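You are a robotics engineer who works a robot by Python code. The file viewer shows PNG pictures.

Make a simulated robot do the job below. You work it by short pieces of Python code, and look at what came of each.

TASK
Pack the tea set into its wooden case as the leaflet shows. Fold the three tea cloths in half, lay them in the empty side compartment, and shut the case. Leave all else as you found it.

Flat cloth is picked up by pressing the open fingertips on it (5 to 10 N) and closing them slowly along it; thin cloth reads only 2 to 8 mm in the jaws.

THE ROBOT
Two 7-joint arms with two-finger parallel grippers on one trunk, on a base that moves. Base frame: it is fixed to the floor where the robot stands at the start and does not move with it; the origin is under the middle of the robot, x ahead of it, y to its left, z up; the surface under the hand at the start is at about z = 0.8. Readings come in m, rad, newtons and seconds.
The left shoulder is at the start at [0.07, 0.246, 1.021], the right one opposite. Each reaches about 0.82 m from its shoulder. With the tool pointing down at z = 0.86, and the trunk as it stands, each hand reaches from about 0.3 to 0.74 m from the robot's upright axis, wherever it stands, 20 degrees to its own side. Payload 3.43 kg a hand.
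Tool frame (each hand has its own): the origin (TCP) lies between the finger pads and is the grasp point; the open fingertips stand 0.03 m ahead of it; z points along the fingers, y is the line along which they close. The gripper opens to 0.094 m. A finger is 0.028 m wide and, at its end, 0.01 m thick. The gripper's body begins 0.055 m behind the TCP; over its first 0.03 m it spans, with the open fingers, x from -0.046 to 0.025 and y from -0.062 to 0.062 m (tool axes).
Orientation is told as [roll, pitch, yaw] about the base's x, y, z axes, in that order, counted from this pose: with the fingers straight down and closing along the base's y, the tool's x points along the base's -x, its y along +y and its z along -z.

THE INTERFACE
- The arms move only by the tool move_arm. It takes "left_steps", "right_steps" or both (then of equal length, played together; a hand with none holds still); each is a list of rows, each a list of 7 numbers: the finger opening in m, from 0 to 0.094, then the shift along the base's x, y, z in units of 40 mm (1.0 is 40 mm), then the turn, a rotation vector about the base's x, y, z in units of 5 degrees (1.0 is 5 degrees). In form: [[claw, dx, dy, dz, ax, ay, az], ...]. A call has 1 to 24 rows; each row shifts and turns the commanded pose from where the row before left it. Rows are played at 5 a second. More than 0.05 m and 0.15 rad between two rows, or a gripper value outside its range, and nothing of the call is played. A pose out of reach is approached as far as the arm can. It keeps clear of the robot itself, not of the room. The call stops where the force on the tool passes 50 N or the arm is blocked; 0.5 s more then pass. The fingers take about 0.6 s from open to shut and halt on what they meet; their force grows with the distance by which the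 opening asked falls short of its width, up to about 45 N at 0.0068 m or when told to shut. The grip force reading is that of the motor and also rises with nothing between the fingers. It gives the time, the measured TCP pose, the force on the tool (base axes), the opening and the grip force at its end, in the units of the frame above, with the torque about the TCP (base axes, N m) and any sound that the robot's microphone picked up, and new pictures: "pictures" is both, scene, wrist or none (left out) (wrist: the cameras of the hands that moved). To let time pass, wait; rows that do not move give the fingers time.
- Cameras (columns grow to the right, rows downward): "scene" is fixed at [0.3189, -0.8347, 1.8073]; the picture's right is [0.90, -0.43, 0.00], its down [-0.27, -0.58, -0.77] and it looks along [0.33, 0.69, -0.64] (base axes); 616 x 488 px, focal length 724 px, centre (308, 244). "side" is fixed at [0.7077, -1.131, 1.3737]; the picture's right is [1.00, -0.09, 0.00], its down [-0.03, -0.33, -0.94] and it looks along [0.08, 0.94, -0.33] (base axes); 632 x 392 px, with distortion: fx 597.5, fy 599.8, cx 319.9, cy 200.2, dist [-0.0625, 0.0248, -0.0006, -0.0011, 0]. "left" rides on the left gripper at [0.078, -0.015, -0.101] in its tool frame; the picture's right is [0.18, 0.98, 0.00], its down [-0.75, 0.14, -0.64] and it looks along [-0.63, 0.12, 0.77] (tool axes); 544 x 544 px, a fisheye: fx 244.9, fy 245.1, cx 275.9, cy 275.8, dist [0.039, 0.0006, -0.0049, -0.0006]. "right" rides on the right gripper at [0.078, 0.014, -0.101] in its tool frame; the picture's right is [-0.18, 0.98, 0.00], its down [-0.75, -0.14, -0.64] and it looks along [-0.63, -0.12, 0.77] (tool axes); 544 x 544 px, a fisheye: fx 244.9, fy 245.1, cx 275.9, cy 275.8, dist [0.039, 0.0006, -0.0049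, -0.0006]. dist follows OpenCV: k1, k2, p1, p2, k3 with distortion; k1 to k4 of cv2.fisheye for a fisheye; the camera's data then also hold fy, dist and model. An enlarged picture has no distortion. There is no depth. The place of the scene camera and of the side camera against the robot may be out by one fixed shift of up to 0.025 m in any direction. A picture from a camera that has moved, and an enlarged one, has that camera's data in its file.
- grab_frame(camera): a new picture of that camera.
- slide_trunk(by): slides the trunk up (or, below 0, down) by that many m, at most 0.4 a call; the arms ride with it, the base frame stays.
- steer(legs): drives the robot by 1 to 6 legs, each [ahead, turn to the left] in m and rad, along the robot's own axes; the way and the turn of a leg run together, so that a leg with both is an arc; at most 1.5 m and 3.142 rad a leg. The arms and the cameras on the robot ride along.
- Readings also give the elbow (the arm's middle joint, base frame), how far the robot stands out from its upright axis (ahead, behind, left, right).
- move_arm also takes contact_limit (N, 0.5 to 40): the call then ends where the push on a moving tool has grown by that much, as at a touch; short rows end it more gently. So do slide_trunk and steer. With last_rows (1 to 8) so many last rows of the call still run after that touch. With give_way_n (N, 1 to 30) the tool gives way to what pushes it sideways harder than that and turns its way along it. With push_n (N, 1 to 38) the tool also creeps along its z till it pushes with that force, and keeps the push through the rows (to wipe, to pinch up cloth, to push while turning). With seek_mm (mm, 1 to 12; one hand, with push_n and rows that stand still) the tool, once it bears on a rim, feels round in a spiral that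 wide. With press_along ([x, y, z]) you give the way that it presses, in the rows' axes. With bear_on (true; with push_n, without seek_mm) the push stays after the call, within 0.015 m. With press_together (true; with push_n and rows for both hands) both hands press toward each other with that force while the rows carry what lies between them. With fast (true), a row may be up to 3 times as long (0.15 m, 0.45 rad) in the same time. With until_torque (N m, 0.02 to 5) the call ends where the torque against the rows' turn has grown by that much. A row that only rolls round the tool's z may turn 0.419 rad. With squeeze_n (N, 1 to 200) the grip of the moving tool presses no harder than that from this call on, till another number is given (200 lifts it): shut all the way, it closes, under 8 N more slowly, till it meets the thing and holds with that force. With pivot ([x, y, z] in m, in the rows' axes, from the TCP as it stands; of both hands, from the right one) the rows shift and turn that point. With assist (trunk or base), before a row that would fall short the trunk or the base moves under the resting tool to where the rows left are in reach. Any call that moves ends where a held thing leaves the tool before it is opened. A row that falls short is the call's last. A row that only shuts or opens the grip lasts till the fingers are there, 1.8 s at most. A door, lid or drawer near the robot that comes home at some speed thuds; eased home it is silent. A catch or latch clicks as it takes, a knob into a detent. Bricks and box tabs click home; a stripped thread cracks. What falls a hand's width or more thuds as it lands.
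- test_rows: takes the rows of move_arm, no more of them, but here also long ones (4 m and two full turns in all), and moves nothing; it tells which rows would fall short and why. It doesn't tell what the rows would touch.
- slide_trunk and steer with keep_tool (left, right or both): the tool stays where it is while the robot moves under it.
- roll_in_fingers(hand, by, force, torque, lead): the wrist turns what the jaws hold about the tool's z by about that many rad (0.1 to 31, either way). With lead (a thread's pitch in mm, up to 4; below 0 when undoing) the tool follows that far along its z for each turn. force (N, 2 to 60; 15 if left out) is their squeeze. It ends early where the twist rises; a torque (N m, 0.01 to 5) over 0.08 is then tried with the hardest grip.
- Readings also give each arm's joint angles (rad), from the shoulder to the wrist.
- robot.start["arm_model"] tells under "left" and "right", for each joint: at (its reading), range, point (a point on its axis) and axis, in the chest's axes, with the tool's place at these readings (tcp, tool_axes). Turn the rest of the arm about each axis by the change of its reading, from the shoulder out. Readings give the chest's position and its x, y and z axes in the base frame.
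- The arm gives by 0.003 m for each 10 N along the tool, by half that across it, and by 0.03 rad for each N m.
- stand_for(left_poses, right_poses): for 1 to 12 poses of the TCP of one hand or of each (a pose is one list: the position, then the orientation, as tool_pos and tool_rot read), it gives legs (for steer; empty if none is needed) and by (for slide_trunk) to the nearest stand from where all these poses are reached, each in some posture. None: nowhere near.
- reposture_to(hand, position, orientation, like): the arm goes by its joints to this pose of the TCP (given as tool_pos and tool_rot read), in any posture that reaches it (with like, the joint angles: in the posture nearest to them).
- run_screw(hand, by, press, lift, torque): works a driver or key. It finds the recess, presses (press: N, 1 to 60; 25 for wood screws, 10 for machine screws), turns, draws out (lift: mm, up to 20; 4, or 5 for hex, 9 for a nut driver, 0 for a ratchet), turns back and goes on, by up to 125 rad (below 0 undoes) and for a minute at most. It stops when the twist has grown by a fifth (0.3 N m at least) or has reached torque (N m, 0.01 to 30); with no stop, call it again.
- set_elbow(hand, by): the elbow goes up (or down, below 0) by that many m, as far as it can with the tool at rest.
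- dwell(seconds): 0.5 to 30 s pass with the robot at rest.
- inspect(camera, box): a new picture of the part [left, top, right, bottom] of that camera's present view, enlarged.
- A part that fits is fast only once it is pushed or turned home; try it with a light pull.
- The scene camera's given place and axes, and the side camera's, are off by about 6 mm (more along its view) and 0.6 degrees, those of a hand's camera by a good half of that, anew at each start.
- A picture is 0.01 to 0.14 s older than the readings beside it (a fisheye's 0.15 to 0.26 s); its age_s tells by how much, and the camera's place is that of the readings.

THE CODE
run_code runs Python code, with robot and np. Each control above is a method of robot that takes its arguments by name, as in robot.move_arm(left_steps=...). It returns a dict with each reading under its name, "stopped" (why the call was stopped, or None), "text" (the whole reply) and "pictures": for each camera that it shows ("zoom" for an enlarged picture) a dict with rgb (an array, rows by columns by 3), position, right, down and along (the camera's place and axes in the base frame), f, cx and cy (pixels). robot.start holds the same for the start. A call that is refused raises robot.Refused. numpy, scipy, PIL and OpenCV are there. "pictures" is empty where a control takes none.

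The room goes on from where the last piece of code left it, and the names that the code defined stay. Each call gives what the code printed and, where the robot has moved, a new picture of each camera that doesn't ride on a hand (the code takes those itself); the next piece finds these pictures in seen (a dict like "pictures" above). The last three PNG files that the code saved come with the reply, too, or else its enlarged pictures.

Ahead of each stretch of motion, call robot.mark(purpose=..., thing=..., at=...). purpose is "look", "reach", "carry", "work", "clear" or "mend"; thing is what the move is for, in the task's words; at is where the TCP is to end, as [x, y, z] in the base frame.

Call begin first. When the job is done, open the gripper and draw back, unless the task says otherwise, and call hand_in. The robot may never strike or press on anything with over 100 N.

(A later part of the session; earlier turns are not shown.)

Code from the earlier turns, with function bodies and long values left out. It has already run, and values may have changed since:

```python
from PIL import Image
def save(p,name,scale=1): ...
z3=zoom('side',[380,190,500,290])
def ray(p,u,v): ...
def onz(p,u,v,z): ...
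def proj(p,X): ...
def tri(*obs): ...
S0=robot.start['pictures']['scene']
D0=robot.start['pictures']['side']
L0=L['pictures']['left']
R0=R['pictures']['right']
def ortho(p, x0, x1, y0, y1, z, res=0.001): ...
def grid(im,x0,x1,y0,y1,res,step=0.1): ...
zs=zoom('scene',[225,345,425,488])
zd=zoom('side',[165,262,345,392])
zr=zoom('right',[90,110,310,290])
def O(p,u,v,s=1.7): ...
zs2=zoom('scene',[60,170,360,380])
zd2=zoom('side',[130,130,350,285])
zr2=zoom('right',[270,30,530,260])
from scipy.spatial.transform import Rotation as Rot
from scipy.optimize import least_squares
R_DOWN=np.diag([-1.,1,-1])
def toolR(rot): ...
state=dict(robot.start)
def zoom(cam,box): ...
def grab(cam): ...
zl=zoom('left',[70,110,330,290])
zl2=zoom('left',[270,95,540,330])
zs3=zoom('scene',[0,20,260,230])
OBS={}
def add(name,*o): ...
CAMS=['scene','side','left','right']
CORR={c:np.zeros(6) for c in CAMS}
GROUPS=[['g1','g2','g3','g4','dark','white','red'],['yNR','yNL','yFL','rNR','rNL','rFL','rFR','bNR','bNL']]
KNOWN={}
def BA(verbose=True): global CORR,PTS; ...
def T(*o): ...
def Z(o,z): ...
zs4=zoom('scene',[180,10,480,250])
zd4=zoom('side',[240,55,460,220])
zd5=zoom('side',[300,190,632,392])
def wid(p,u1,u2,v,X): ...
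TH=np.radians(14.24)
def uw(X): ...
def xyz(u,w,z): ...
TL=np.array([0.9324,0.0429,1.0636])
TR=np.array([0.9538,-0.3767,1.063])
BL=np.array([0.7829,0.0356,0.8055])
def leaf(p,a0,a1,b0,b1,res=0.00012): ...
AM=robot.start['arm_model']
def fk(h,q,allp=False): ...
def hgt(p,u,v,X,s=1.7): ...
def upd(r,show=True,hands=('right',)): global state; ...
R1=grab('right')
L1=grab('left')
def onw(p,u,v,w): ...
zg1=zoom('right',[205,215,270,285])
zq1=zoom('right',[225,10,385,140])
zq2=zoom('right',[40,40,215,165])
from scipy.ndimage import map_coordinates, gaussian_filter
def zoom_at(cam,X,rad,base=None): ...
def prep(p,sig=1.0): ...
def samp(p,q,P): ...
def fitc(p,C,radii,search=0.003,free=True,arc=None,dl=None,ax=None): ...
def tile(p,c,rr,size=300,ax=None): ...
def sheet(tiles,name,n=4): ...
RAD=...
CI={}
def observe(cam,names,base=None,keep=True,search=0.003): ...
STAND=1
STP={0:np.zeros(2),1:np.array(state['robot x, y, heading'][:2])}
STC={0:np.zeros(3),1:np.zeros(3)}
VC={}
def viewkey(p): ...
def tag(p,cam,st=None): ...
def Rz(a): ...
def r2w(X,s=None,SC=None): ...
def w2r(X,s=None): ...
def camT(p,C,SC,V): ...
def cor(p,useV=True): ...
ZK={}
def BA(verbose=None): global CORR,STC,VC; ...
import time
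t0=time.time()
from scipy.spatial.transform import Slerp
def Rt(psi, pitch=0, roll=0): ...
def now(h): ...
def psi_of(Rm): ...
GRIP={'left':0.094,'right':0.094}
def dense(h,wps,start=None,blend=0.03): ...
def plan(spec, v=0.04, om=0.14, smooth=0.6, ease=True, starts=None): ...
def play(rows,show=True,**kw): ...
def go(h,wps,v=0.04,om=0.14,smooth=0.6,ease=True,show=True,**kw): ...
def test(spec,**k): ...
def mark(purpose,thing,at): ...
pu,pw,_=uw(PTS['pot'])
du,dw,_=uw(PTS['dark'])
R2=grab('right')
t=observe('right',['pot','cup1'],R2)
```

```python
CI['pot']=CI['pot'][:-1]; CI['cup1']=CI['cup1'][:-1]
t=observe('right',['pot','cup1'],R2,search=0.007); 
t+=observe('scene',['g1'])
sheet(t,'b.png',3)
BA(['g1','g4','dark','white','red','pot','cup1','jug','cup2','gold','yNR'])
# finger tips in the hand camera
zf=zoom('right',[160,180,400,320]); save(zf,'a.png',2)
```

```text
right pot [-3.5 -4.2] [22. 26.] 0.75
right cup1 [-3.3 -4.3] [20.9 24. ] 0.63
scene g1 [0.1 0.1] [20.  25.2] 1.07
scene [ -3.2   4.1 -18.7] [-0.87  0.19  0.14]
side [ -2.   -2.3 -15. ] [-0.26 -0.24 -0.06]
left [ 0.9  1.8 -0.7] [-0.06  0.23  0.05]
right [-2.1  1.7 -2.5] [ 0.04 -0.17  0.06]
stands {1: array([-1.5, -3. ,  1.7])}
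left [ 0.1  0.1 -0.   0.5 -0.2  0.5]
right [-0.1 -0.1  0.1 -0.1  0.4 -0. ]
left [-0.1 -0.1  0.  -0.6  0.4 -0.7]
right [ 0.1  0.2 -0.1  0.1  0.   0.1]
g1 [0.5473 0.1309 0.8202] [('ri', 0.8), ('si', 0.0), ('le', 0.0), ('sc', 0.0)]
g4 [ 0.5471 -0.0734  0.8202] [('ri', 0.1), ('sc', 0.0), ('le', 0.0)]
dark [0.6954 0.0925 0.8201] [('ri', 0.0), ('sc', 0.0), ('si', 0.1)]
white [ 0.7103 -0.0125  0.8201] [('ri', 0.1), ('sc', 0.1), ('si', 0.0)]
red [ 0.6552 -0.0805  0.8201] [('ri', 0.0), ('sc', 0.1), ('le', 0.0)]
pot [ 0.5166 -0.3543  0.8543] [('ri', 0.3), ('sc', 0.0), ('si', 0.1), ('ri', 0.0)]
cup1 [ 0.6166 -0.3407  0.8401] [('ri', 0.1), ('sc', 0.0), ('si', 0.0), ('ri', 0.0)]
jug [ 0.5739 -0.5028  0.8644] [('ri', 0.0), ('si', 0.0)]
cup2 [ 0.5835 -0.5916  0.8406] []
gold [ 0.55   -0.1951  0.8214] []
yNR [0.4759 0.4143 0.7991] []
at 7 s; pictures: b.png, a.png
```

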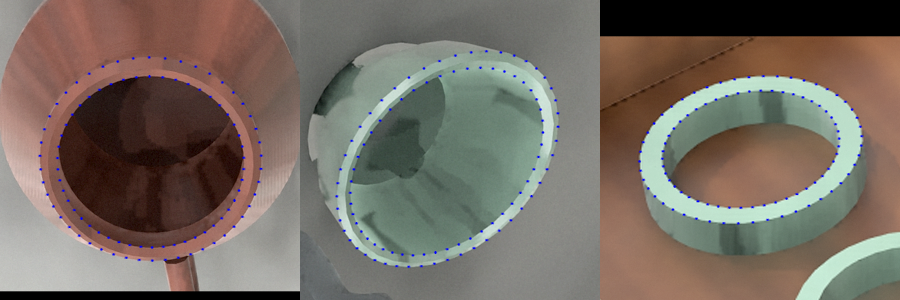

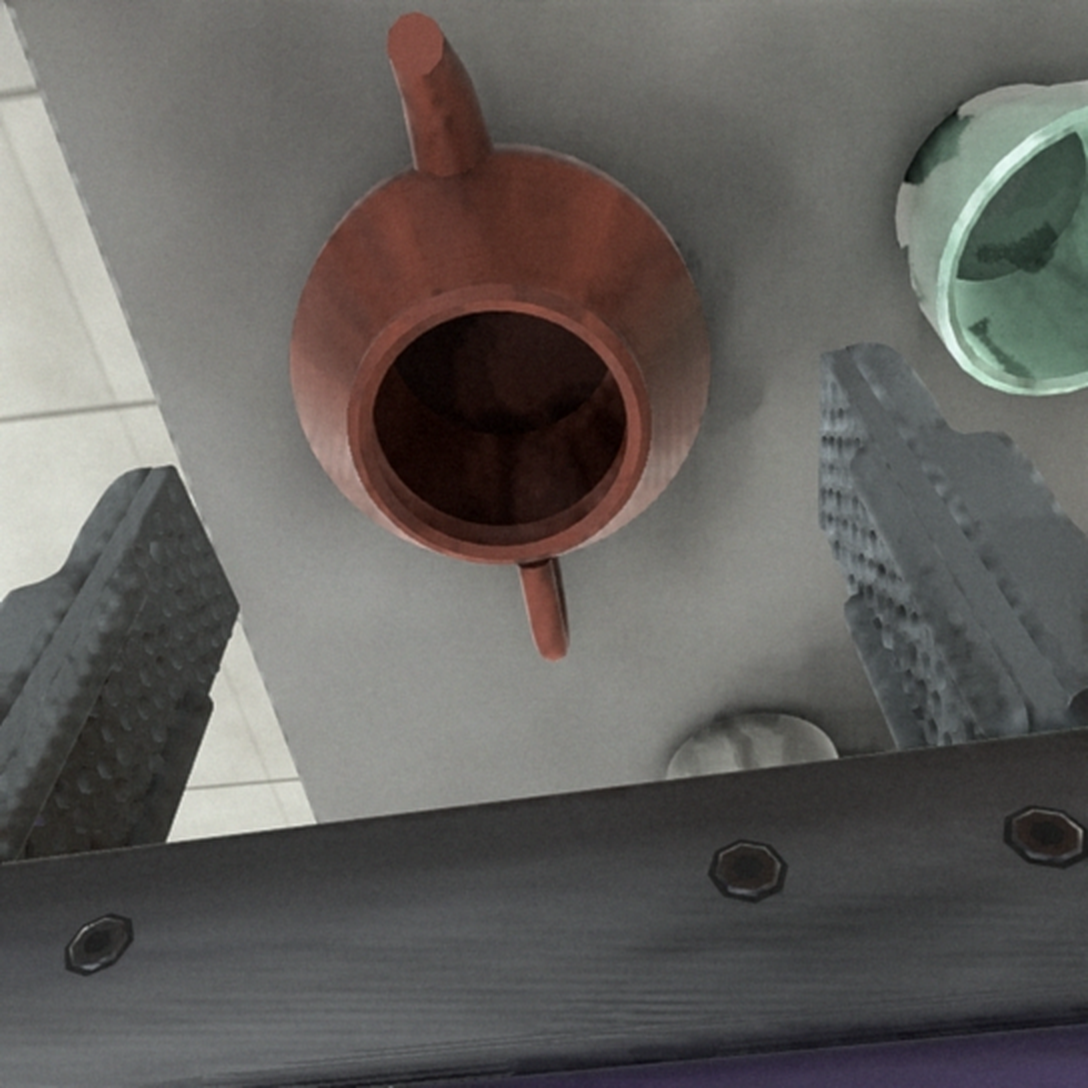

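```python
def toolpt(p,u,v,zt):
    q=cor(p,False); o,d=ray(q,u,v); tp=r2w(p['tp'],p['stand']); Rm=Rz(STC[p['stand']][2])@p['tR']
    o=Rm.T@(o-tp); d=Rm.T@d; return o+d*(zt-o[2])/d[2]
for uv in((174,467),(240,609),(822,354),(818,526)): print(toolpt(*O(zf,*uv,2),0.03))
sp=uw(Z(O(zf,416,44,2),0.851)); hd=uw(Z(O(zf,549,640,2),0.84)); print(sp,hd,np.degrees(np.arctan2(*(sp-hd)[1::-1])),np.degrees(np.arctan2(*(sp-uw(PTS['pot']))[1::-1])))
print(uw(now('right')[0]),psi_of(now('right')[1]))
```

```text
[ 0.0141 -0.0494  0.03  ]
[-0.0132 -0.0495  0.03  ]
[0.0139 0.0469 0.03  ]
[-0.0146  0.0466  0.03  ]
[ 0.5127 -0.2961  0.851 ] [ 0.5197 -0.4112  0.84  ] 93.49931363670676 93.82017331318042
[ 0.5187 -0.3532  0.9059] -86.05020798269462
at 7 s; pictures: none, as the robot has not moved
```

```python
pu,pw,_=uw(PTS['pot']); pu+=0.0008
r=go('right',[((pu,pw,0.846),-86.3)],v=0.025,show=False)
print(uw(now('right')[0]),state['right_wrist_force'])
def grip(h,g,n=1,**kw):
    return play({h:[[g,0,0,0,0,0,0]]*n},**kw)
r=grip('right',0.0,squeeze_n=20)
R3=grab('right'); save(R3,'a.png',1.7)
```

```text
[ 0.5172 -0.3555  0.8455] [0.0, -0.6, -0.3]
t=10.0 stopped=None
 right uw=[ 0.519  -0.3534  0.8454] rot=[ -0.4   0.1 -72. ] F=[-0.5, 0.1, -0.6] T=[0.06, -0.04, -0.02] gap=0.0760 gf=19.0
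   q=[2.635, 1.499, 0.168, 2.309, -1.306, -1.527, 2.733] elbow=[ 0.2743 -0.5576  1.137 ]
 base [0.1702, 0.0206, 0.253] chest [ 0.1695 -0.0222  1.1288]
 left_mean force: [0.44, -0.21, -0.37] | right_mean force: [-0.22, -0.28, -0.02] | right joints allow a turn about the tool's z of: [0.349, -5.76]
at 10 s; pictures: scene, side, a.png
```

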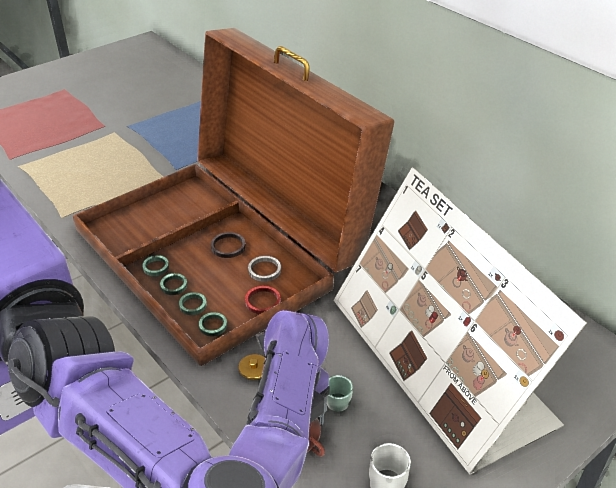

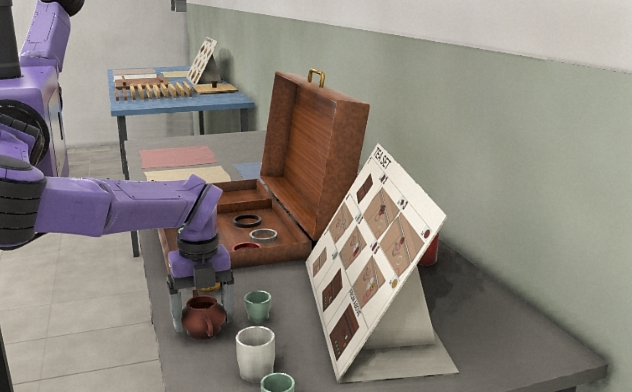

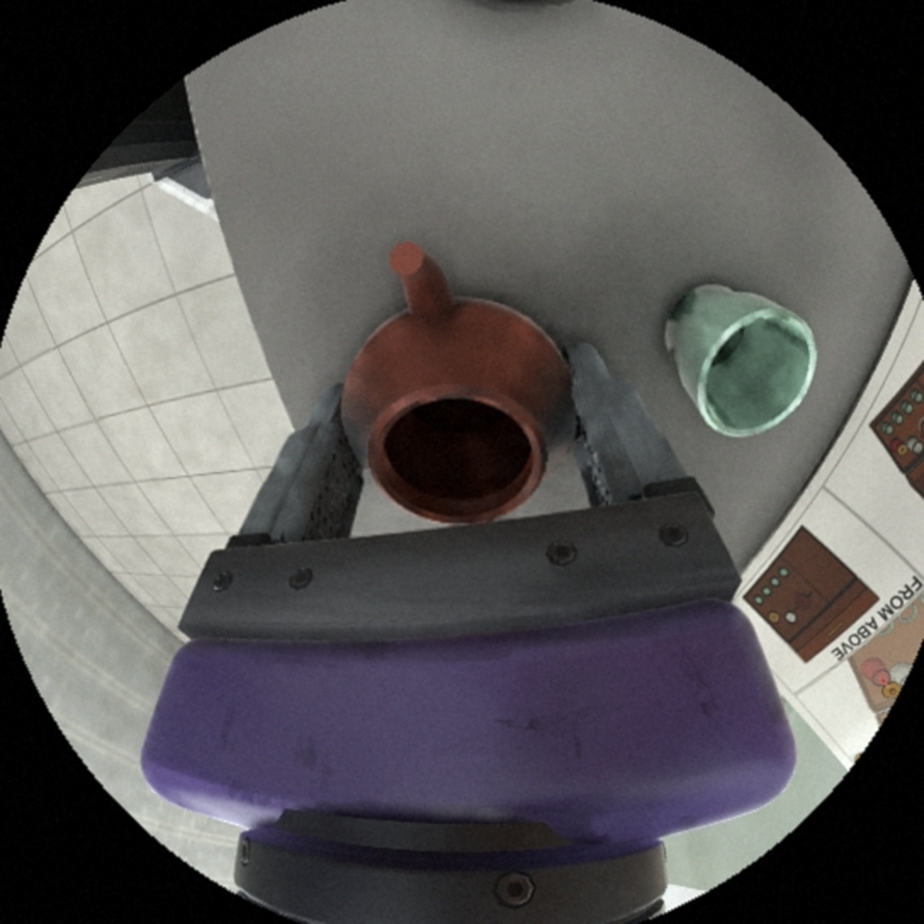

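```python
t=observe('right',['cup1'],R3); BA()
def inhand(h,zrim_tool,radii,guess=(0,0),base=None,search=0.004,arc=None):
    # circle on the held thing, in a plane across the tool's z
    base=base or grab(h); tp,Rm=now(h); C=tp+Rm@np.array([guess[0],guess[1],zrim_tool])
    z=zoom_at(h,C,radii[-1]*1.35,base); sv=VC.pop(viewkey(z),None)
    ax=(Rm[:,0],Rm[:,1]); c,rr,s=fitc(z,C,radii,search,ax=ax,arc=arc); tl=tile(z,c,rr,ax=ax)
    if sv is not None: VC[viewkey(z)]=sv
    ct=Rm.T@(c-tp); print('in hand',(ct*1000).round(1),(rr*1000).round(1),round(s,2)); return ct,tl
tp,Rg=now('right'); print('tcp',uw(tp))
ct,tl=inhand('right',tp[2]-0.8543,RAD['pot'],base=R3)
HELD=dict(foot=ct+Rg.T@np.array([0,0,-0.0543]),Rg=Rg); print(HELD['foot'])
du,dw,_=uw(PTS['dark'])
mark('carry','teapot',(du,dw,0.856))
r=go('right',[((pu,pw,0.925),-80),((0.57,-0.14,0.945),0),((du-0.01,dw-0.02,0.925),82),((du,dw,0.885),90)],v=0.04,om=0.145)
R4=grab('right'); save(R4,'a.png',1.7)
ct2,tl2=inhand('right',ct[2],RAD['pot'],ct[:2],base=R4)
sheet(t+[tl,tl2],'b.png',3)
```

```text
right cup1 [ 1.  -0.1] [21.1 24.2] 0.65
tcp [ 0.5172 -0.3554  0.8454]
in hand [ 0.2 -1.9 -8.9] [22.3 26.4] 0.79
[ 0.0001 -0.0015  0.0454]
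t=15.4 stopped=None
 right uw=[0.6975 0.0945 0.8853] rot=[  0.1  -0.1 104. ] F=[0.0, -0.1, -1.7] T=[0.0, 0.02, 0.01] gap=0.0760 gf=18.7
   q=[1.585, -0.206, 1.339, 0.895, -0.902, -1.674, 0.017] elbow=[ 0.5157 -0.1835  1.128 ]
 base [0.1702, 0.0206, 0.253] chest [ 0.1696 -0.022   1.1311]
 right joints allow a turn about the tool's z of: [3.142, -3.142]
in hand [-0.1 -1.  -8.9] [22.3 26.5] 0.7
at 15 s; pictures: scene, side, a.png, b.png
```

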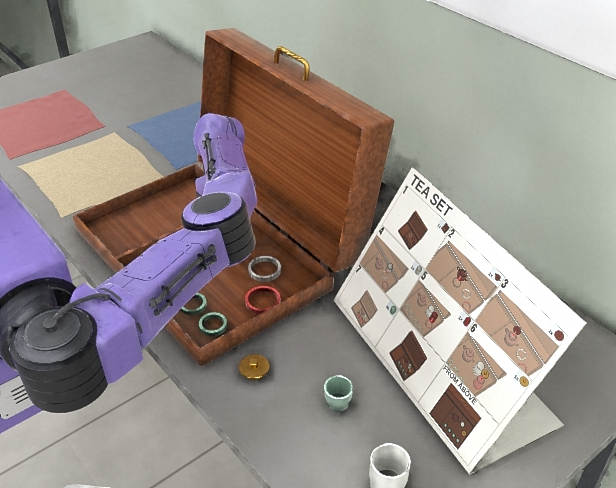

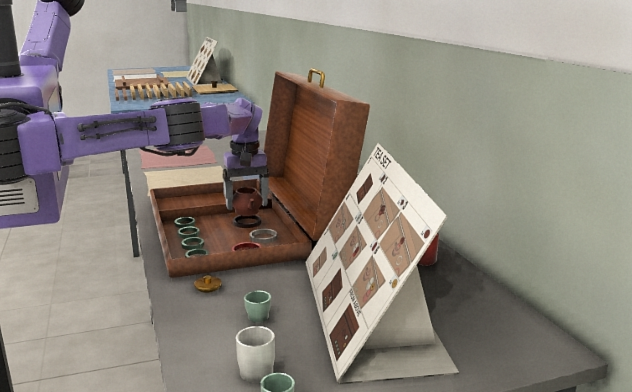

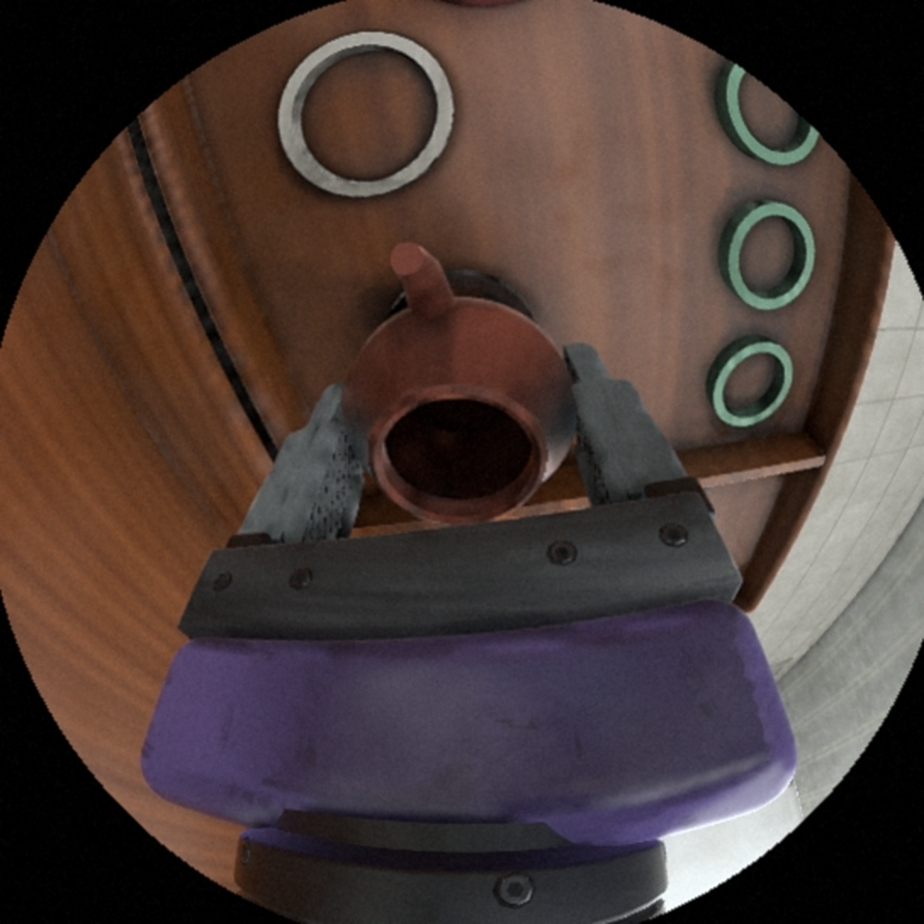

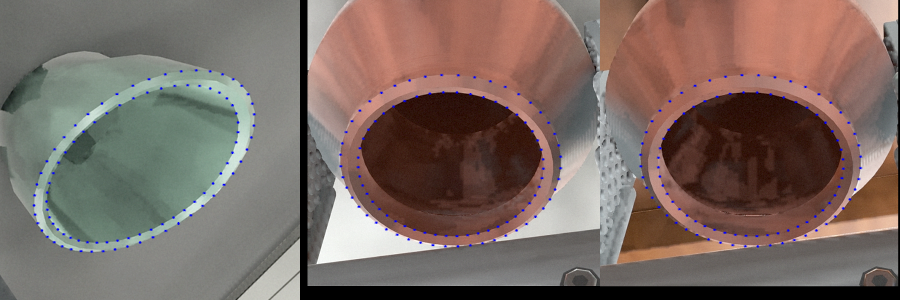

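```python
CR={}   # extra rays to rim points, giving scale
RTRUE={'g1':.02255,'g2':.02255,'g3':.02255,'g4':.02255,'dark':.03255,'white':.02955,'red':.03055,'pot':.02392,'cup1':.02238,'cup2':.02238,'jug':.0274}
def observe(cam,names,base=None,keep=True,search=0.003,arc=None):
    base=base or grab(cam); tl=[]
    for n in names:
        z=zoom_at(cam,PTS[n],RAD[n][-1]*1.4,base); c,rr,s=fitc(z,PTS[n],RAD[n],search,arc=arc)
        print(cam,n,((c-PTS[n])[:2]*1000).round(1),(rr*1000).round(1),round(s,2)); tl.append(tile(z,c,rr))
        if keep:
            CI.setdefault(n,[]).append((z,*proj(cor(z),c)[0])); z['size']=(c,rr.mean(),cor(z)['position'])
    return tl
for n in CI:
    for p,u,v in CI[n]:
        if p['cam'] in('left','right') and 'size' not in p:
            c,rr,s=fitc(p,onz(cor(p),u,v,PTS[n][2]),RAD[n],0.0005); p['size']=(c,rr.mean(),cor(p)['position'])
t=observe('right',['white','g1','g2'],R4,search=0.004)
import inspect as _i
TOOLPT=[]  # (cam, camera-frame ray as tool-frame direction, nominal cam pos in tool, point, sigma)
def add_toolpt(p,u,v,X,sig):
    o,d=ray(p,u,v); TOOLPT.append((p['cam'],p['tR'].T@d,p['tR'].T@(o-p['tp']),np.array(X),sig))
for uv,X in(((174,467),(.014,-.047,.03)),((240,609),(-.014,-.047,.03)),((822,354),(.014,.047,.03)),((818,526),(-.014,.047,.03))): add_toolpt(*O(zf,*uv,2),X,0.0008)
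def BA(verbose=None):
    global CORR,STC,VC
    ob=[]
    for src,sg in((OBS,1),(CI,0)):
        for n in src:
            for p,u,v in src[n]: ob.append((n,p,ray(p,u,v)[1],sg))
    cnt={}
    for o in ob: cnt[o[0]]=cnt.get(o[0],0)+1
    names=[n for n in cnt if cnt[n]>=2 or n in KNOWN or n in ZK]; ob=[o for o in ob if o[0] in names]
    for n in names:
        if n not in PTS: PTS[n]=T(*(OBS.get(n,[])+CI.get(n,[])))[0]
    views={}
    for o in ob: views.setdefault(viewkey(o[1]),o[1])
    vk=list(views); hv=[k for k in vk if k[0] in('left','right')]; st=sorted(s for s in STC if s>0)
    vi=np.array([vk.index(viewkey(o[1])) for o in ob]); pi=np.array([names.index(o[0]) for o in ob]); D=np.array([o[2] for o in ob])
    dist=np.array([np.linalg.norm(PTS[o[0]]-o[1]['position']) for o in ob]); ff=np.array([o[1]['f'] for o in ob]); man=np.array([o[3] for o in ob])
    sig=np.where(man==1,np.hypot(0.0008,1.0*dist/ff),np.hypot(0.00015,0.4*dist/ff))
    si=np.array([i for i,o in enumerate(ob) if o[3]==0 and 'size' in o[1] and o[0] in RTRUE and o[1]['cam'] in('left','right')])
    sd=np.array([np.linalg.norm(ob[i][1]['size'][0]-ob[i][1]['size'][2])*RTRUE[ob[i][0]]/ob[i][1]['size'][1] for i in si])
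    x0=np.concatenate([CORR[c] for c in CAMS]+[np.zeros(3)]+[STC[s] for s in st]+[VC.get(k,np.zeros(6)) for k in hv]+[PTS[n] for n in names])
    i1=27+3*len(st); i2=i1+6*len(hv)
    def res(x,det=False):
        C={c:x[6*i:6*i+6] for i,c in enumerate(CAMS)}; sh=x[24:27]; SC={0:np.zeros(3)}; SC.update({s:x[27+3*i:30+3*i] for i,s in enumerate(st)})
        V={k:x[i1+6*i:i1+6*i+6] for i,k in enumerate(hv)}; P=x[i2:].reshape(-1,3)
        TT=[camT(views[k],C,SC,V) for k in vk]; pos=np.array([t[0] for t in TT])[vi]; Rm=np.array([t[1] for t in TT])[vi]
        d=np.einsum('nij,nj->ni',Rm,D); e=np.cross(d,P[pi]-pos)
        if det: return C,SC,V,P,np.linalg.norm(e,axis=1)
        r=[(e/sig[:,None]).ravel(),sh/0.012,(np.linalg.norm(P[pi]-pos,axis=1)[si]/sd-1)/0.004]
        for c in CAMS:
            r+=[(C[c][:3]-sh)/0.005,C[c][3:]/0.007] if c in('scene','side') else [C[c][:3]/0.0025,C[c][3:]/0.004]
        for c,dt,ot,X,sg in TOOLPT: r.append(np.cross(Rot.from_rotvec(C[c][3:]).apply(dt),X-ot-C[c][:3])/sg)
        for s in st: r.append((SC[s]-SC[s-1])/[0.005,0.005,0.006])
        for k in hv: r.append(V[k]/[.0005,.0005,.0005,.0015,.0015,.0015])
        for g in GROUPS:
            zz=np.array([P[names.index(n)][2] for n in g if n in names]); r.append((zz-zz.mean())/0.0002)
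        for n in KNOWN:
            if n in names: r.append((P[names.index(n)]-KNOWN[n][0])/KNOWN[n][1])
        for n in ZK:
            if n in names: r.append([(P[names.index(n)][2]-ZK[n][0])/ZK[n][1]])
        return np.concatenate(r)
    s=least_squares(res,x0,loss='soft_l1',f_scale=2.5,x_scale=0.01,max_nfev=25)
    CORR,STC,VC,P,e=res(s.x,True)
    for n,X in zip(names,P): PTS[n]=X
    if verbose is not None:
        for c in CAMS: print(c,(CORR[c][:3]*1000).round(1),np.degrees(CORR[c][3:]).round(2))
        print('stands',{s:(STC[s]*1000).round(1) for s in st})
        for k in hv[-3:]: print(k[0],(VC[k]*1000).round(1))
        for n in verbose: print(n,uw(PTS[n]),[(o[1]['cam'][:2],round(float(x)*1000,1)) for o,x in zip(ob,e) if o[0]==n and o[3]==0])
BA(['g1','dark','white','cup1'])
ct2,tl2=inhand('right',-0.0089,RAD['pot'],base=R4)
zsd=zoom('side',[215,180,280,235]); save(zsd,'a.png',1.7)
sheet(t+[tl2],'b.png',4)
print(uw(now('right')[0]))
```

```text
right white [ 1.3 -1.2] [26.9 32.4] 1.37
right g1 [ 0.8 -1.1] [20.1 25.2] 1.02
right g2 [ 0.9 -1.2] [20.  25.2] 0.96
scene [ -0.5   5.6 -20.9] [-0.87  0.21  0.24]
side [  0.1   0.8 -16.5] [-0.26 -0.24  0.04]
left [0.8 0.5 0.8] [-0.07  0.24 -0.04]
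right [-2.9  2.6 -1.1] [ 0.09 -0.13 -0.04]
stands {1: array([-1.7, -2.2,  1.4])}
right [ 0.   0.2 -0.   0.2  0.2 -0.3]
right [ 0.2  0.4  0.2  0.3 -0.5  0.1]
right [-0.   0.1 -0.1 -0.   0.1  0.1]
g1 [0.5473 0.1307 0.8197] [('ri', 0.9), ('si', 0.0), ('le', 0.0), ('sc', 0.0), ('ri', 0.0)]
dark [0.6952 0.0927 0.8197] [('ri', 0.0), ('sc', 0.0), ('si', 0.0)]
white [ 0.7103 -0.0121  0.8196] [('ri', 0.1), ('sc', 0.1), ('si', 0.0), ('ri', 0.0)]
cup1 [ 0.6173 -0.34    0.8397] [('ri', 0.1), ('sc', 0.0), ('si', 0.0), ('ri', 0.1), ('ri', 0.0)]
in hand [ 0.1  0.2 -8.9] [22.  26.1] 0.73
[0.6951 0.0936 0.8853]
at 15 s; pictures: a.png, b.png
```

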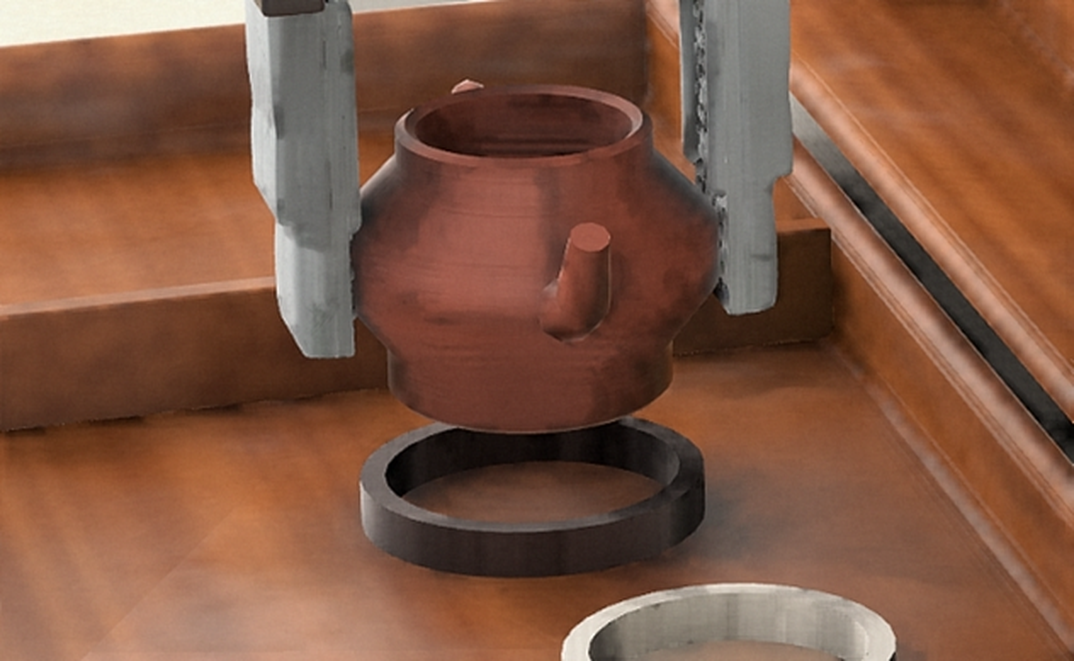

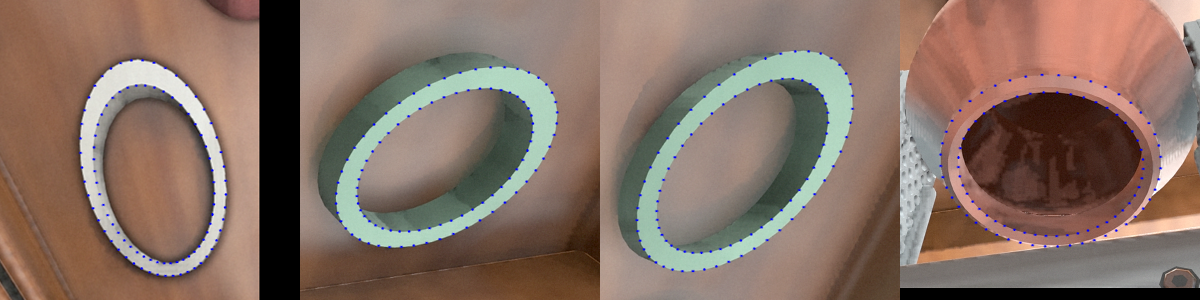

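```python
def seat(h,target,ct,psi,z_mid,z_end,lim=5):
    Rm=Rt(psi); off=uw(Rm@np.array([ct[0],ct[1],0])); u,w=target[0]-off[0],target[1]-off[1]
    r=go(h,[((u,w,z_mid),psi),((u,w,z_end),)],v=0.004,smooth=0.3,ease=False,contact_limit=lim)
    print('world',uw(now(h)[0]),'aim',round(u,4),round(w,4)); return r
r=seat('right',uw(PTS['dark']),ct2,90,0.872,0.853)
zsd=zoom('side',[215,180,280,235]); save(zsd,'a.png',1.2)
```

```text
t=17.9 stopped=stopped in row 9 (right hand): the force on the tool changed by as much as was asked; the commanded pose now lies on the row's line, as far along as the tool got
 right uw=[0.6977 0.0935 0.8575] rot=[  0.1   0.  104.1] F=[0.6, 0.0, 0.1] T=[0.06, -0.03, 0.01] gap=0.0760 gf=19.2
   q=[1.527, -0.216, 1.33, 0.866, -0.958, -1.635, -0.009] elbow=[ 0.5145 -0.1801  1.112 ]
 base [0.1702, 0.0206, 0.253] chest [ 0.1693 -0.0219  1.1307]
 right joints allow a turn about the tool's z of: [3.142, -2.967] | stopped in row 9 (right hand): the force on the tool changed by as much as was asked; the commanded pose now lies on the row's line, as far along as the tool got
world [0.6954 0.0926 0.8575] aim 0.6954 0.0927
at 18 s; pictures: scene, side, a.png
```

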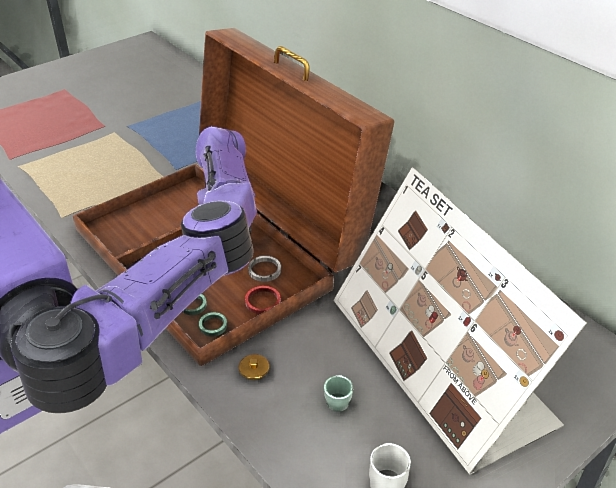

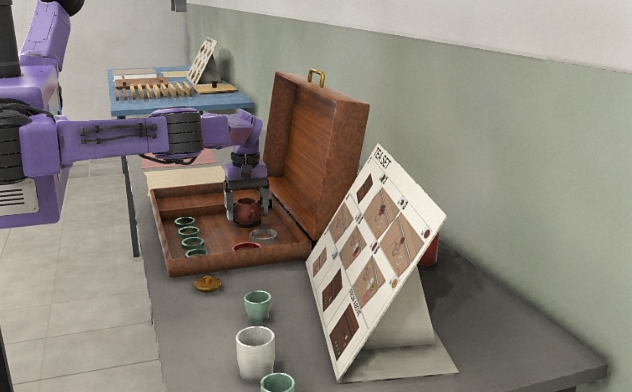

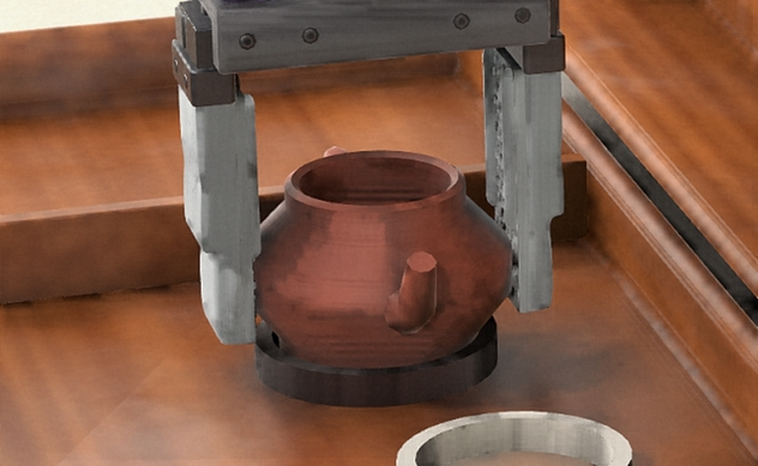

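```python
Image.fromarray((255*(R2['rgb'][10:160,20:190]/255.)**0.5).astype(np.uint8)).resize((850,750),Image.LANCZOS).save('a.png')
Image.fromarray((255*(L1['rgb'][0:80,130:280]/255.)**0.5).astype(np.uint8)).resize((900,480),Image.LANCZOS).save('b.png')
# caddy rim from the look through the gap + side camera
s=925/544
print(uw(Z(O(zg1,468,662,s),0.862)),uw(Z(O(zg1,468,662,s),0.868)))
for z in(0.856,0.862,0.868,0.874):
    P=np.array([Z(O(zg1,u,v,s),z) for u,v in((331,648),(345,605),(385,570),(450,551),(505,556),(345,700),(400,750),(470,771))])
    A=np.c_[2*P[:,:2],np.ones(len(P))]; c=np.linalg.lstsq(A,(P[:,:2]**2).sum(1),rcond=None)[0]
    print(z,uw([c[0],c[1],z]),np.sqrt(c[2]+c[0]**2+c[1]**2),'side z',hgt(z3,463,262,[c[0],c[1],0],1.5))
```

```text
[ 1.0182 -0.2191  0.862 ] [ 1.0139 -0.217   0.868 ]
0.856 [ 1.0233 -0.2205  0.856 ] 0.02722058972152814 side z [1.0692 0.0308 0.8592]
0.862 [ 1.019  -0.2184  0.862 ] 0.026882057422793246 side z [1.069  0.0303 0.8594]
0.868 [ 1.0147 -0.2164  0.868 ] 0.026543525124044492 side z [1.0689 0.0299 0.8596]
0.874 [ 1.0104 -0.2143  0.874 ] 0.026204992825304082 side z [1.0687 0.0294 0.8598]
at 18 s; pictures: a.png, b.png
```

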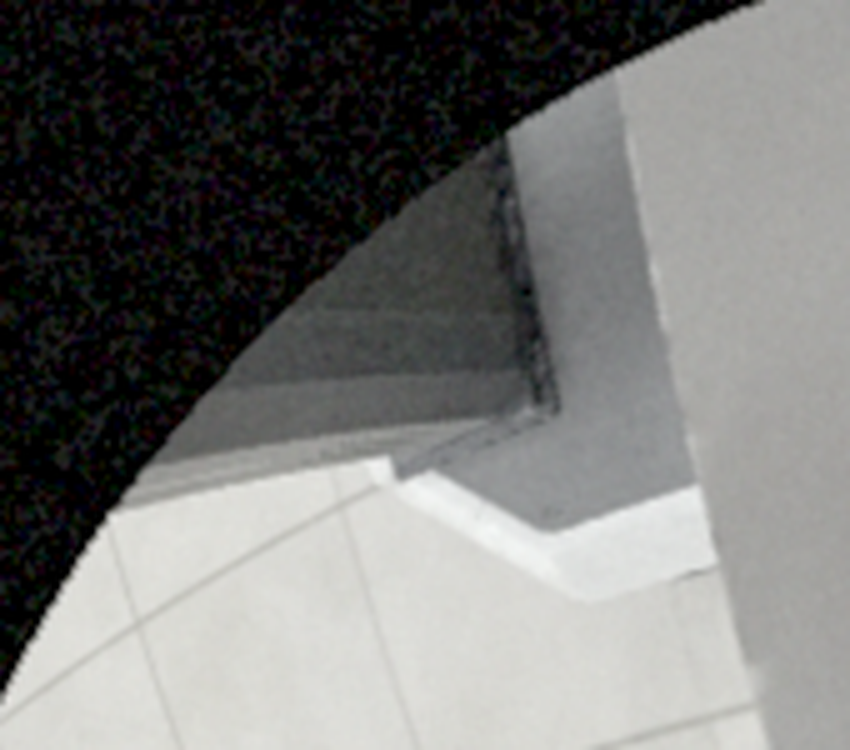

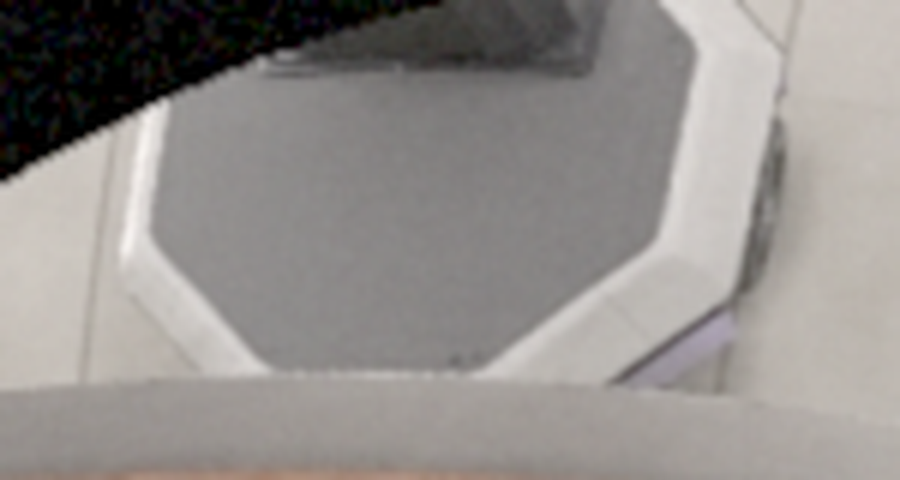

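```python
X,e=T((R2,555/5+20,412/5+10),(L1,268/6+130,72/6)); print('col RF',uw(X),e,'LF',uw(onz(cor(L1),590/6+130,72/6,X[2])))
# obstacle point clouds (table frame)
def boxpts(o,a,b,c=None,step=0.012):
    o,a,b=map(np.array,(o,a,b)); out=[]
    faces=[(o,a,b)] if c is None else [(o,a,b),(o+c,a,b),(o,a,np.array(c)),(o+b,a,np.array(c)),(o,b,np.array(c)),(o+a,b,np.array(c))]
    for o_,a_,b_ in faces:
        s,t=np.meshgrid(np.linspace(0,1,int(np.linalg.norm(a_)/step)+2),np.linspace(0,1,int(np.linalg.norm(b_)/step)+2))
        out.append(o_+s.reshape(-1,1)*a_+t.reshape(-1,1)*b_)
    return np.vstack(out)
from scipy.spatial import cKDTree
lTL,lTR,lBL=uw(TL),uw(TR),uw(BL)
OB={'leaf':boxpts(lBL,lTL-lBL,lTR-lTL),
    'lid':np.vstack([boxpts([0.796,-0.131,0.843],[0.054,0,0.300],[0,0.488,0],[0.072,0,-0.013]),boxpts([0.875,0.065,1.14],[0.006,0,0.035],[0,0.096,0])]),
    'wall':boxpts([1.122,-0.7,0.8],[0,1.5,0],[0,0,0.8],step=0.02)}
KD={k:cKDTree(v) for k,v in OB.items()}
def ik(h,p,Rm,q0,w0=0.02):
    rg=np.array(AM[h]['range'])
    def f(q):
        t,Rr=fk(h,q); return np.r_[(t-p)*10,Rot.from_matrix(Rr@Rm.T).as_rotvec(),(q-q0)*w0*0.1]
    s=least_squares(f,np.clip(q0,rg[:,0]+1e-3,rg[:,1]-1e-3),bounds=(rg[:,0],rg[:,1]),max_nfev=60)
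    r=f(s.x); return s.x,np.linalg.norm(r[:3])/10,np.linalg.norm(r[3:6])
def body(h,q,stand,gap=0.07):
    # spheres (centre in table frame, radius); stand=(u,w,heading deg rel. table,chest z)
    tcp,Rm,pts,axs=fk(h,q,True); S=[]
    for t in np.linspace(0,1,6): S.append((pts[1]+t*(pts[3]-pts[1]),0.055))
    for t in np.linspace(0.1,1,10): S.append((pts[3]+t*(pts[5]-pts[3]),0.045))
    S.append((pts[5],0.06))
    for z in(-0.15,-0.12): S.append((tcp+Rm@[0,0,z],0.045))
    for y in(-0.045,-0.02,0.02,0.045):
        for z in(-0.075,-0.1): S.append((tcp+Rm@[-0.01,y,z],0.036))
    S.append((tcp+Rm@[0.078,0,-0.105],0.028))
    for y in(-1,1):
        for z in(-0.04,-0.01,0.018): S.append((tcp+Rm@[0,y*(gap/2+0.007),z],0.016))
    C=np.array([s[0] for s in S])@Rz(np.radians(stand[2])).T+[stand[0],stand[1],stand[3]]
    return C,np.array([s[1] for s in S])
def clear(h,q,stand,gap=0.07):
    C,r=body(h,q,stand,gap); return {k:round(float((KD[k].query(C)[0]-r).min()),3) for k in KD}
def ikw(h,uwz,Rm,stand,q0):
    A=Rz(-np.radians(stand[2])); return ik(h,A@(np.array(uwz)-[stand[0],stand[1],stand[3]]),A@Rz(-TH)@Rm,np.array(q0,float))
qn=np.array(state['right_joint angles'])
for st in[(0.36,-0.02,0,1.26),(0.40,-0.02,0,1.26),(0.36,-0.02,20,1.26),(0.38,-0.02,20,1.26),(0.36,-0.06,35,1.26),(0.38,-0.08,35,1.26)]:
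    for ps in (0,90):
        q,e1,e2=ikw('right',(1.021,-0.22,0.872),Rt(ps),st,qn)
        print(st,ps,round(e1,4),round(e2,3),q.round(2),clear('right',q,st))
```

```text
col RF [ 0.1093 -0.1448  0.2426] [0.0031, 0.0031] LF [0.1154 0.0997 0.2426]
(0.36, -0.02, 0, 1.26) 0 0.0 0.0 [ 1.3   0.1   1.26  0.34 -0.93 -1.43  0.65] {'leaf': -0.006, 'lid': 0.059, 'wall': 0.042}
(0.36, -0.02, 0, 1.26) 90 0.0 0.0 [ 1.29  0.1   1.35  0.34 -1.01 -1.45 -0.91] {'leaf': -0.007, 'lid': 0.059, 'wall': 0.02}
(0.4, -0.02, 0, 1.26) 0 0.0 0.0 [ 1.44  0.36  1.09  0.91 -0.97 -1.28  0.88] {'leaf': 0.012, 'lid': 0.073, 'wall': 0.042}
(0.4, -0.02, 0, 1.26) 90 0.0 0.0 [ 1.39  0.38  1.22  0.91 -1.07 -1.34 -0.66] {'leaf': 0.009, 'lid': 0.077, 'wall': 0.02}
(0.36, -0.02, 20, 1.26) 0 0.0 0.0 [ 1.54  0.89  0.98  1.21 -1.03 -1.17  0.92] {'leaf': 0.023, 'lid': 0.073, 'wall': 0.042}
(0.36, -0.02, 20, 1.26) 90 0.0 0.0 [ 1.51  0.91  1.04  1.21 -1.06 -1.2  -0.64] {'leaf': 0.022, 'lid': 0.077, 'wall': 0.02}
(0.38, -0.02, 20, 1.26) 0 0.0 0.0 [ 1.58  0.95  0.95  1.32 -1.08 -1.15  0.98] {'leaf': 0.028, 'lid': 0.073, 'wall': 0.042}
(0.38, -0.02, 20, 1.26) 90 0.0 0.0 [ 1.51  0.97  1.05  1.32 -1.13 -1.19 -0.57] {'leaf': 0.025, 'lid': 0.077, 'wall': 0.02}
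(0.36, -0.06, 35, 1.26) 0 0.0 0.0 [ 1.81  1.25  0.66  1.47 -1.11 -1.06  1.03] {'leaf': 0.037, 'lid': 0.073, 'wall': 0.042}
(0.36, -0.06, 35, 1.26) 90 0.0 0.0 [ 1.68  1.29  0.85  1.47 -1.16 -1.12 -0.52] {'leaf': 0.033, 'lid': 0.077, 'wall': 0.02}
(0.38, -0.08, 35, 1.26) 0 0.0 0.0 [ 1.92  1.21  0.53  1.57 -1.14 -1.01  1.11] {'leaf': 0.045, 'lid': 0.073, 'wall': 0.042}
(0.38, -0.08, 35, 1.26) 90 0.0 0.0 [ 1.76  1.28  0.75  1.57 -1.2  -1.1  -0.42] {'leaf': 0.04, 'lid': 0.077, 'wall': 0.02}
at 18 s; pictures: none, as the robot has not moved
```

```python
p=uw(now('right')[0])
mark('clear','teapot',(p[0],p[1],0.95))
r=grip('right',0.094,show=False)
mark('reach','teapot lid',(0.99,-0.25,1.21))
wps=[((p[0],p[1],0.93),90),((0.70,-0.02,1.0),90),((0.72,-0.25,1.08),90)]
test({'right':wps})
r=go('right',wps)
zsd=zoom('scene',[195,205,275,275]); save(zsd,'a.png',1.2)
r=upd(robot.slide_trunk(by=0.128),hands=('left','right'))
print(r['trunk travel left (down, up)'])
```

```text
13 rows: every row is in reach
t=21.7 stopped=None
 right uw=[ 0.7225 -0.2491  1.08  ] rot=[  0.1   0.  104.1] F=[-0.5, -0.3, -0.6] T=[0.02, -0.05, 0.01] gap=0.0939 gf=0.0
   q=[1.963, 0.74, 1.412, 1.464, -0.567, -2.115, -0.129] elbow=[ 0.4537 -0.4442  1.216 ]
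 base [0.1702, 0.0206, 0.253] chest [ 0.1696 -0.0218  1.1308]
 right joints allow a turn about the tool's z of: [4.363, -3.316]
t=23.9 stopped=None
 left uw=[0.5979 0.3901 1.4638] rot=[-0.1 -0.1 14. ] F=[0.1, 0.2, -0.5] T=[-0.04, 0.03, -0.01] gap=0.0939 gf=0.1
   q=[2.95, 0.716, 0.56, 1.145, 1.03, 2.855, 1.962] elbow=[0.3102 0.401  1.479 ]
 right uw=[ 0.7227 -0.2493  1.2074] rot=[  0.1   0.  104.1] F=[-0.1, -0.1, -0.7] T=[0.03, -0.01, -0.01] gap=0.0939 gf=0.1
   q=[1.948, 0.744, 1.433, 1.466, -0.572, -2.129, -0.117] elbow=[ 0.4546 -0.4445  1.341 ]
 base [0.1702, 0.0206, 0.253] chest [ 0.17   -0.022   1.2588]
[-0.839, 0.001]
at 24 s; pictures: scene, side, a.png
```

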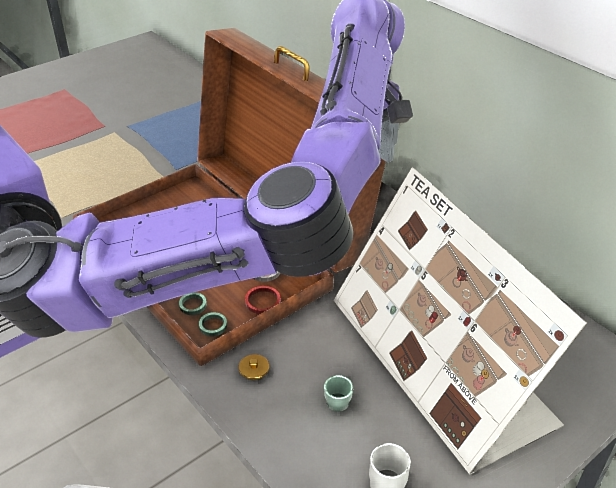

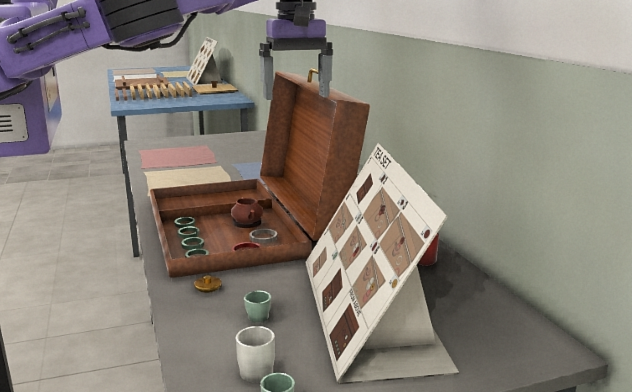

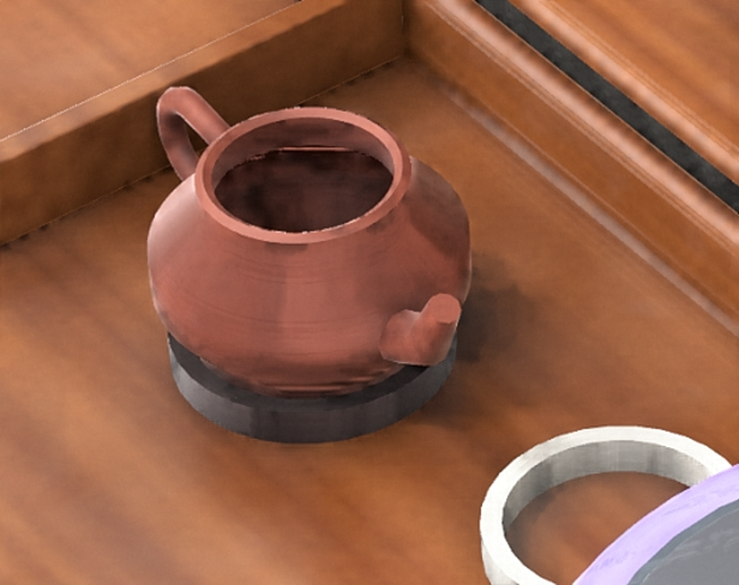

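```python
PTS['potIn']=PTS['dark']+[0,0,0.046]; RAD['potIn']=RAD['pot']; RTRUE['potIn']=RTRUE['pot']
c,rr,s=fitc(zsd,PTS['potIn'],RAD['pot'],0.004); CI['potIn']=[(zsd,*proj(cor(zsd),c)[0])]
t=observe('side',['potIn'],search=0.005)
print('pot rim in nest',uw(T(*CI['potIn'])[0]),'on table z',PTS['pot'][2])
PTS['potIn']=T(*CI['potIn'])[0]
def drive(legs,**kw):
    global STAND
    r=robot.steer(legs=legs,**kw); old=STAND; STAND=max(STC)+1; STP[STAND]=np.array(r['robot x, y, heading'][:2])
    STC[STAND]=np.r_[(r2w(np.r_[STP[STAND],0],old)[:2]-STP[STAND]),STC[old][2]]
    return upd(r,hands=('left','right'))
r=drive([[0.26,0]])
R5=grab('right'); L5=grab('left'); save(R5,'a.png',1.7); save(L5,'b.png',1.7)
```

```text
side potIn [ 1. -1.] [21.7 26.1] 0.44
pot rim in nest [0.696  0.0919 0.8656] on table z 0.8538699666800208
t=25.9 stopped=None
 left uw=[0.8493 0.3871 1.4659] rot=[-0.1 -0.3 13.8] F=[0.3, -0.5, -0.7] T=[0.07, 0.06, 0.0] gap=0.0939 gf=0.2
   q=[2.95, 0.714, 0.56, 1.143, 1.031, 2.855, 1.96] elbow=[0.5665 0.3989 1.479 ]
 right uw=[ 0.9735 -0.2522  1.2098] rot=[ -0.1   0.  104. ] F=[0.1, -0.3, -0.7] T=[0.05, 0.05, -0.01] gap=0.0939 gf=0.0
   q=[1.95, 0.742, 1.433, 1.466, -0.571, -2.131, -0.115] elbow=[ 0.7088 -0.4471  1.341 ]
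 base [0.4179, 0.0766, 0.24] chest [ 0.4215 -0.0239  1.2589]
at 26 s; pictures: scene, side, a.png, b.png
```

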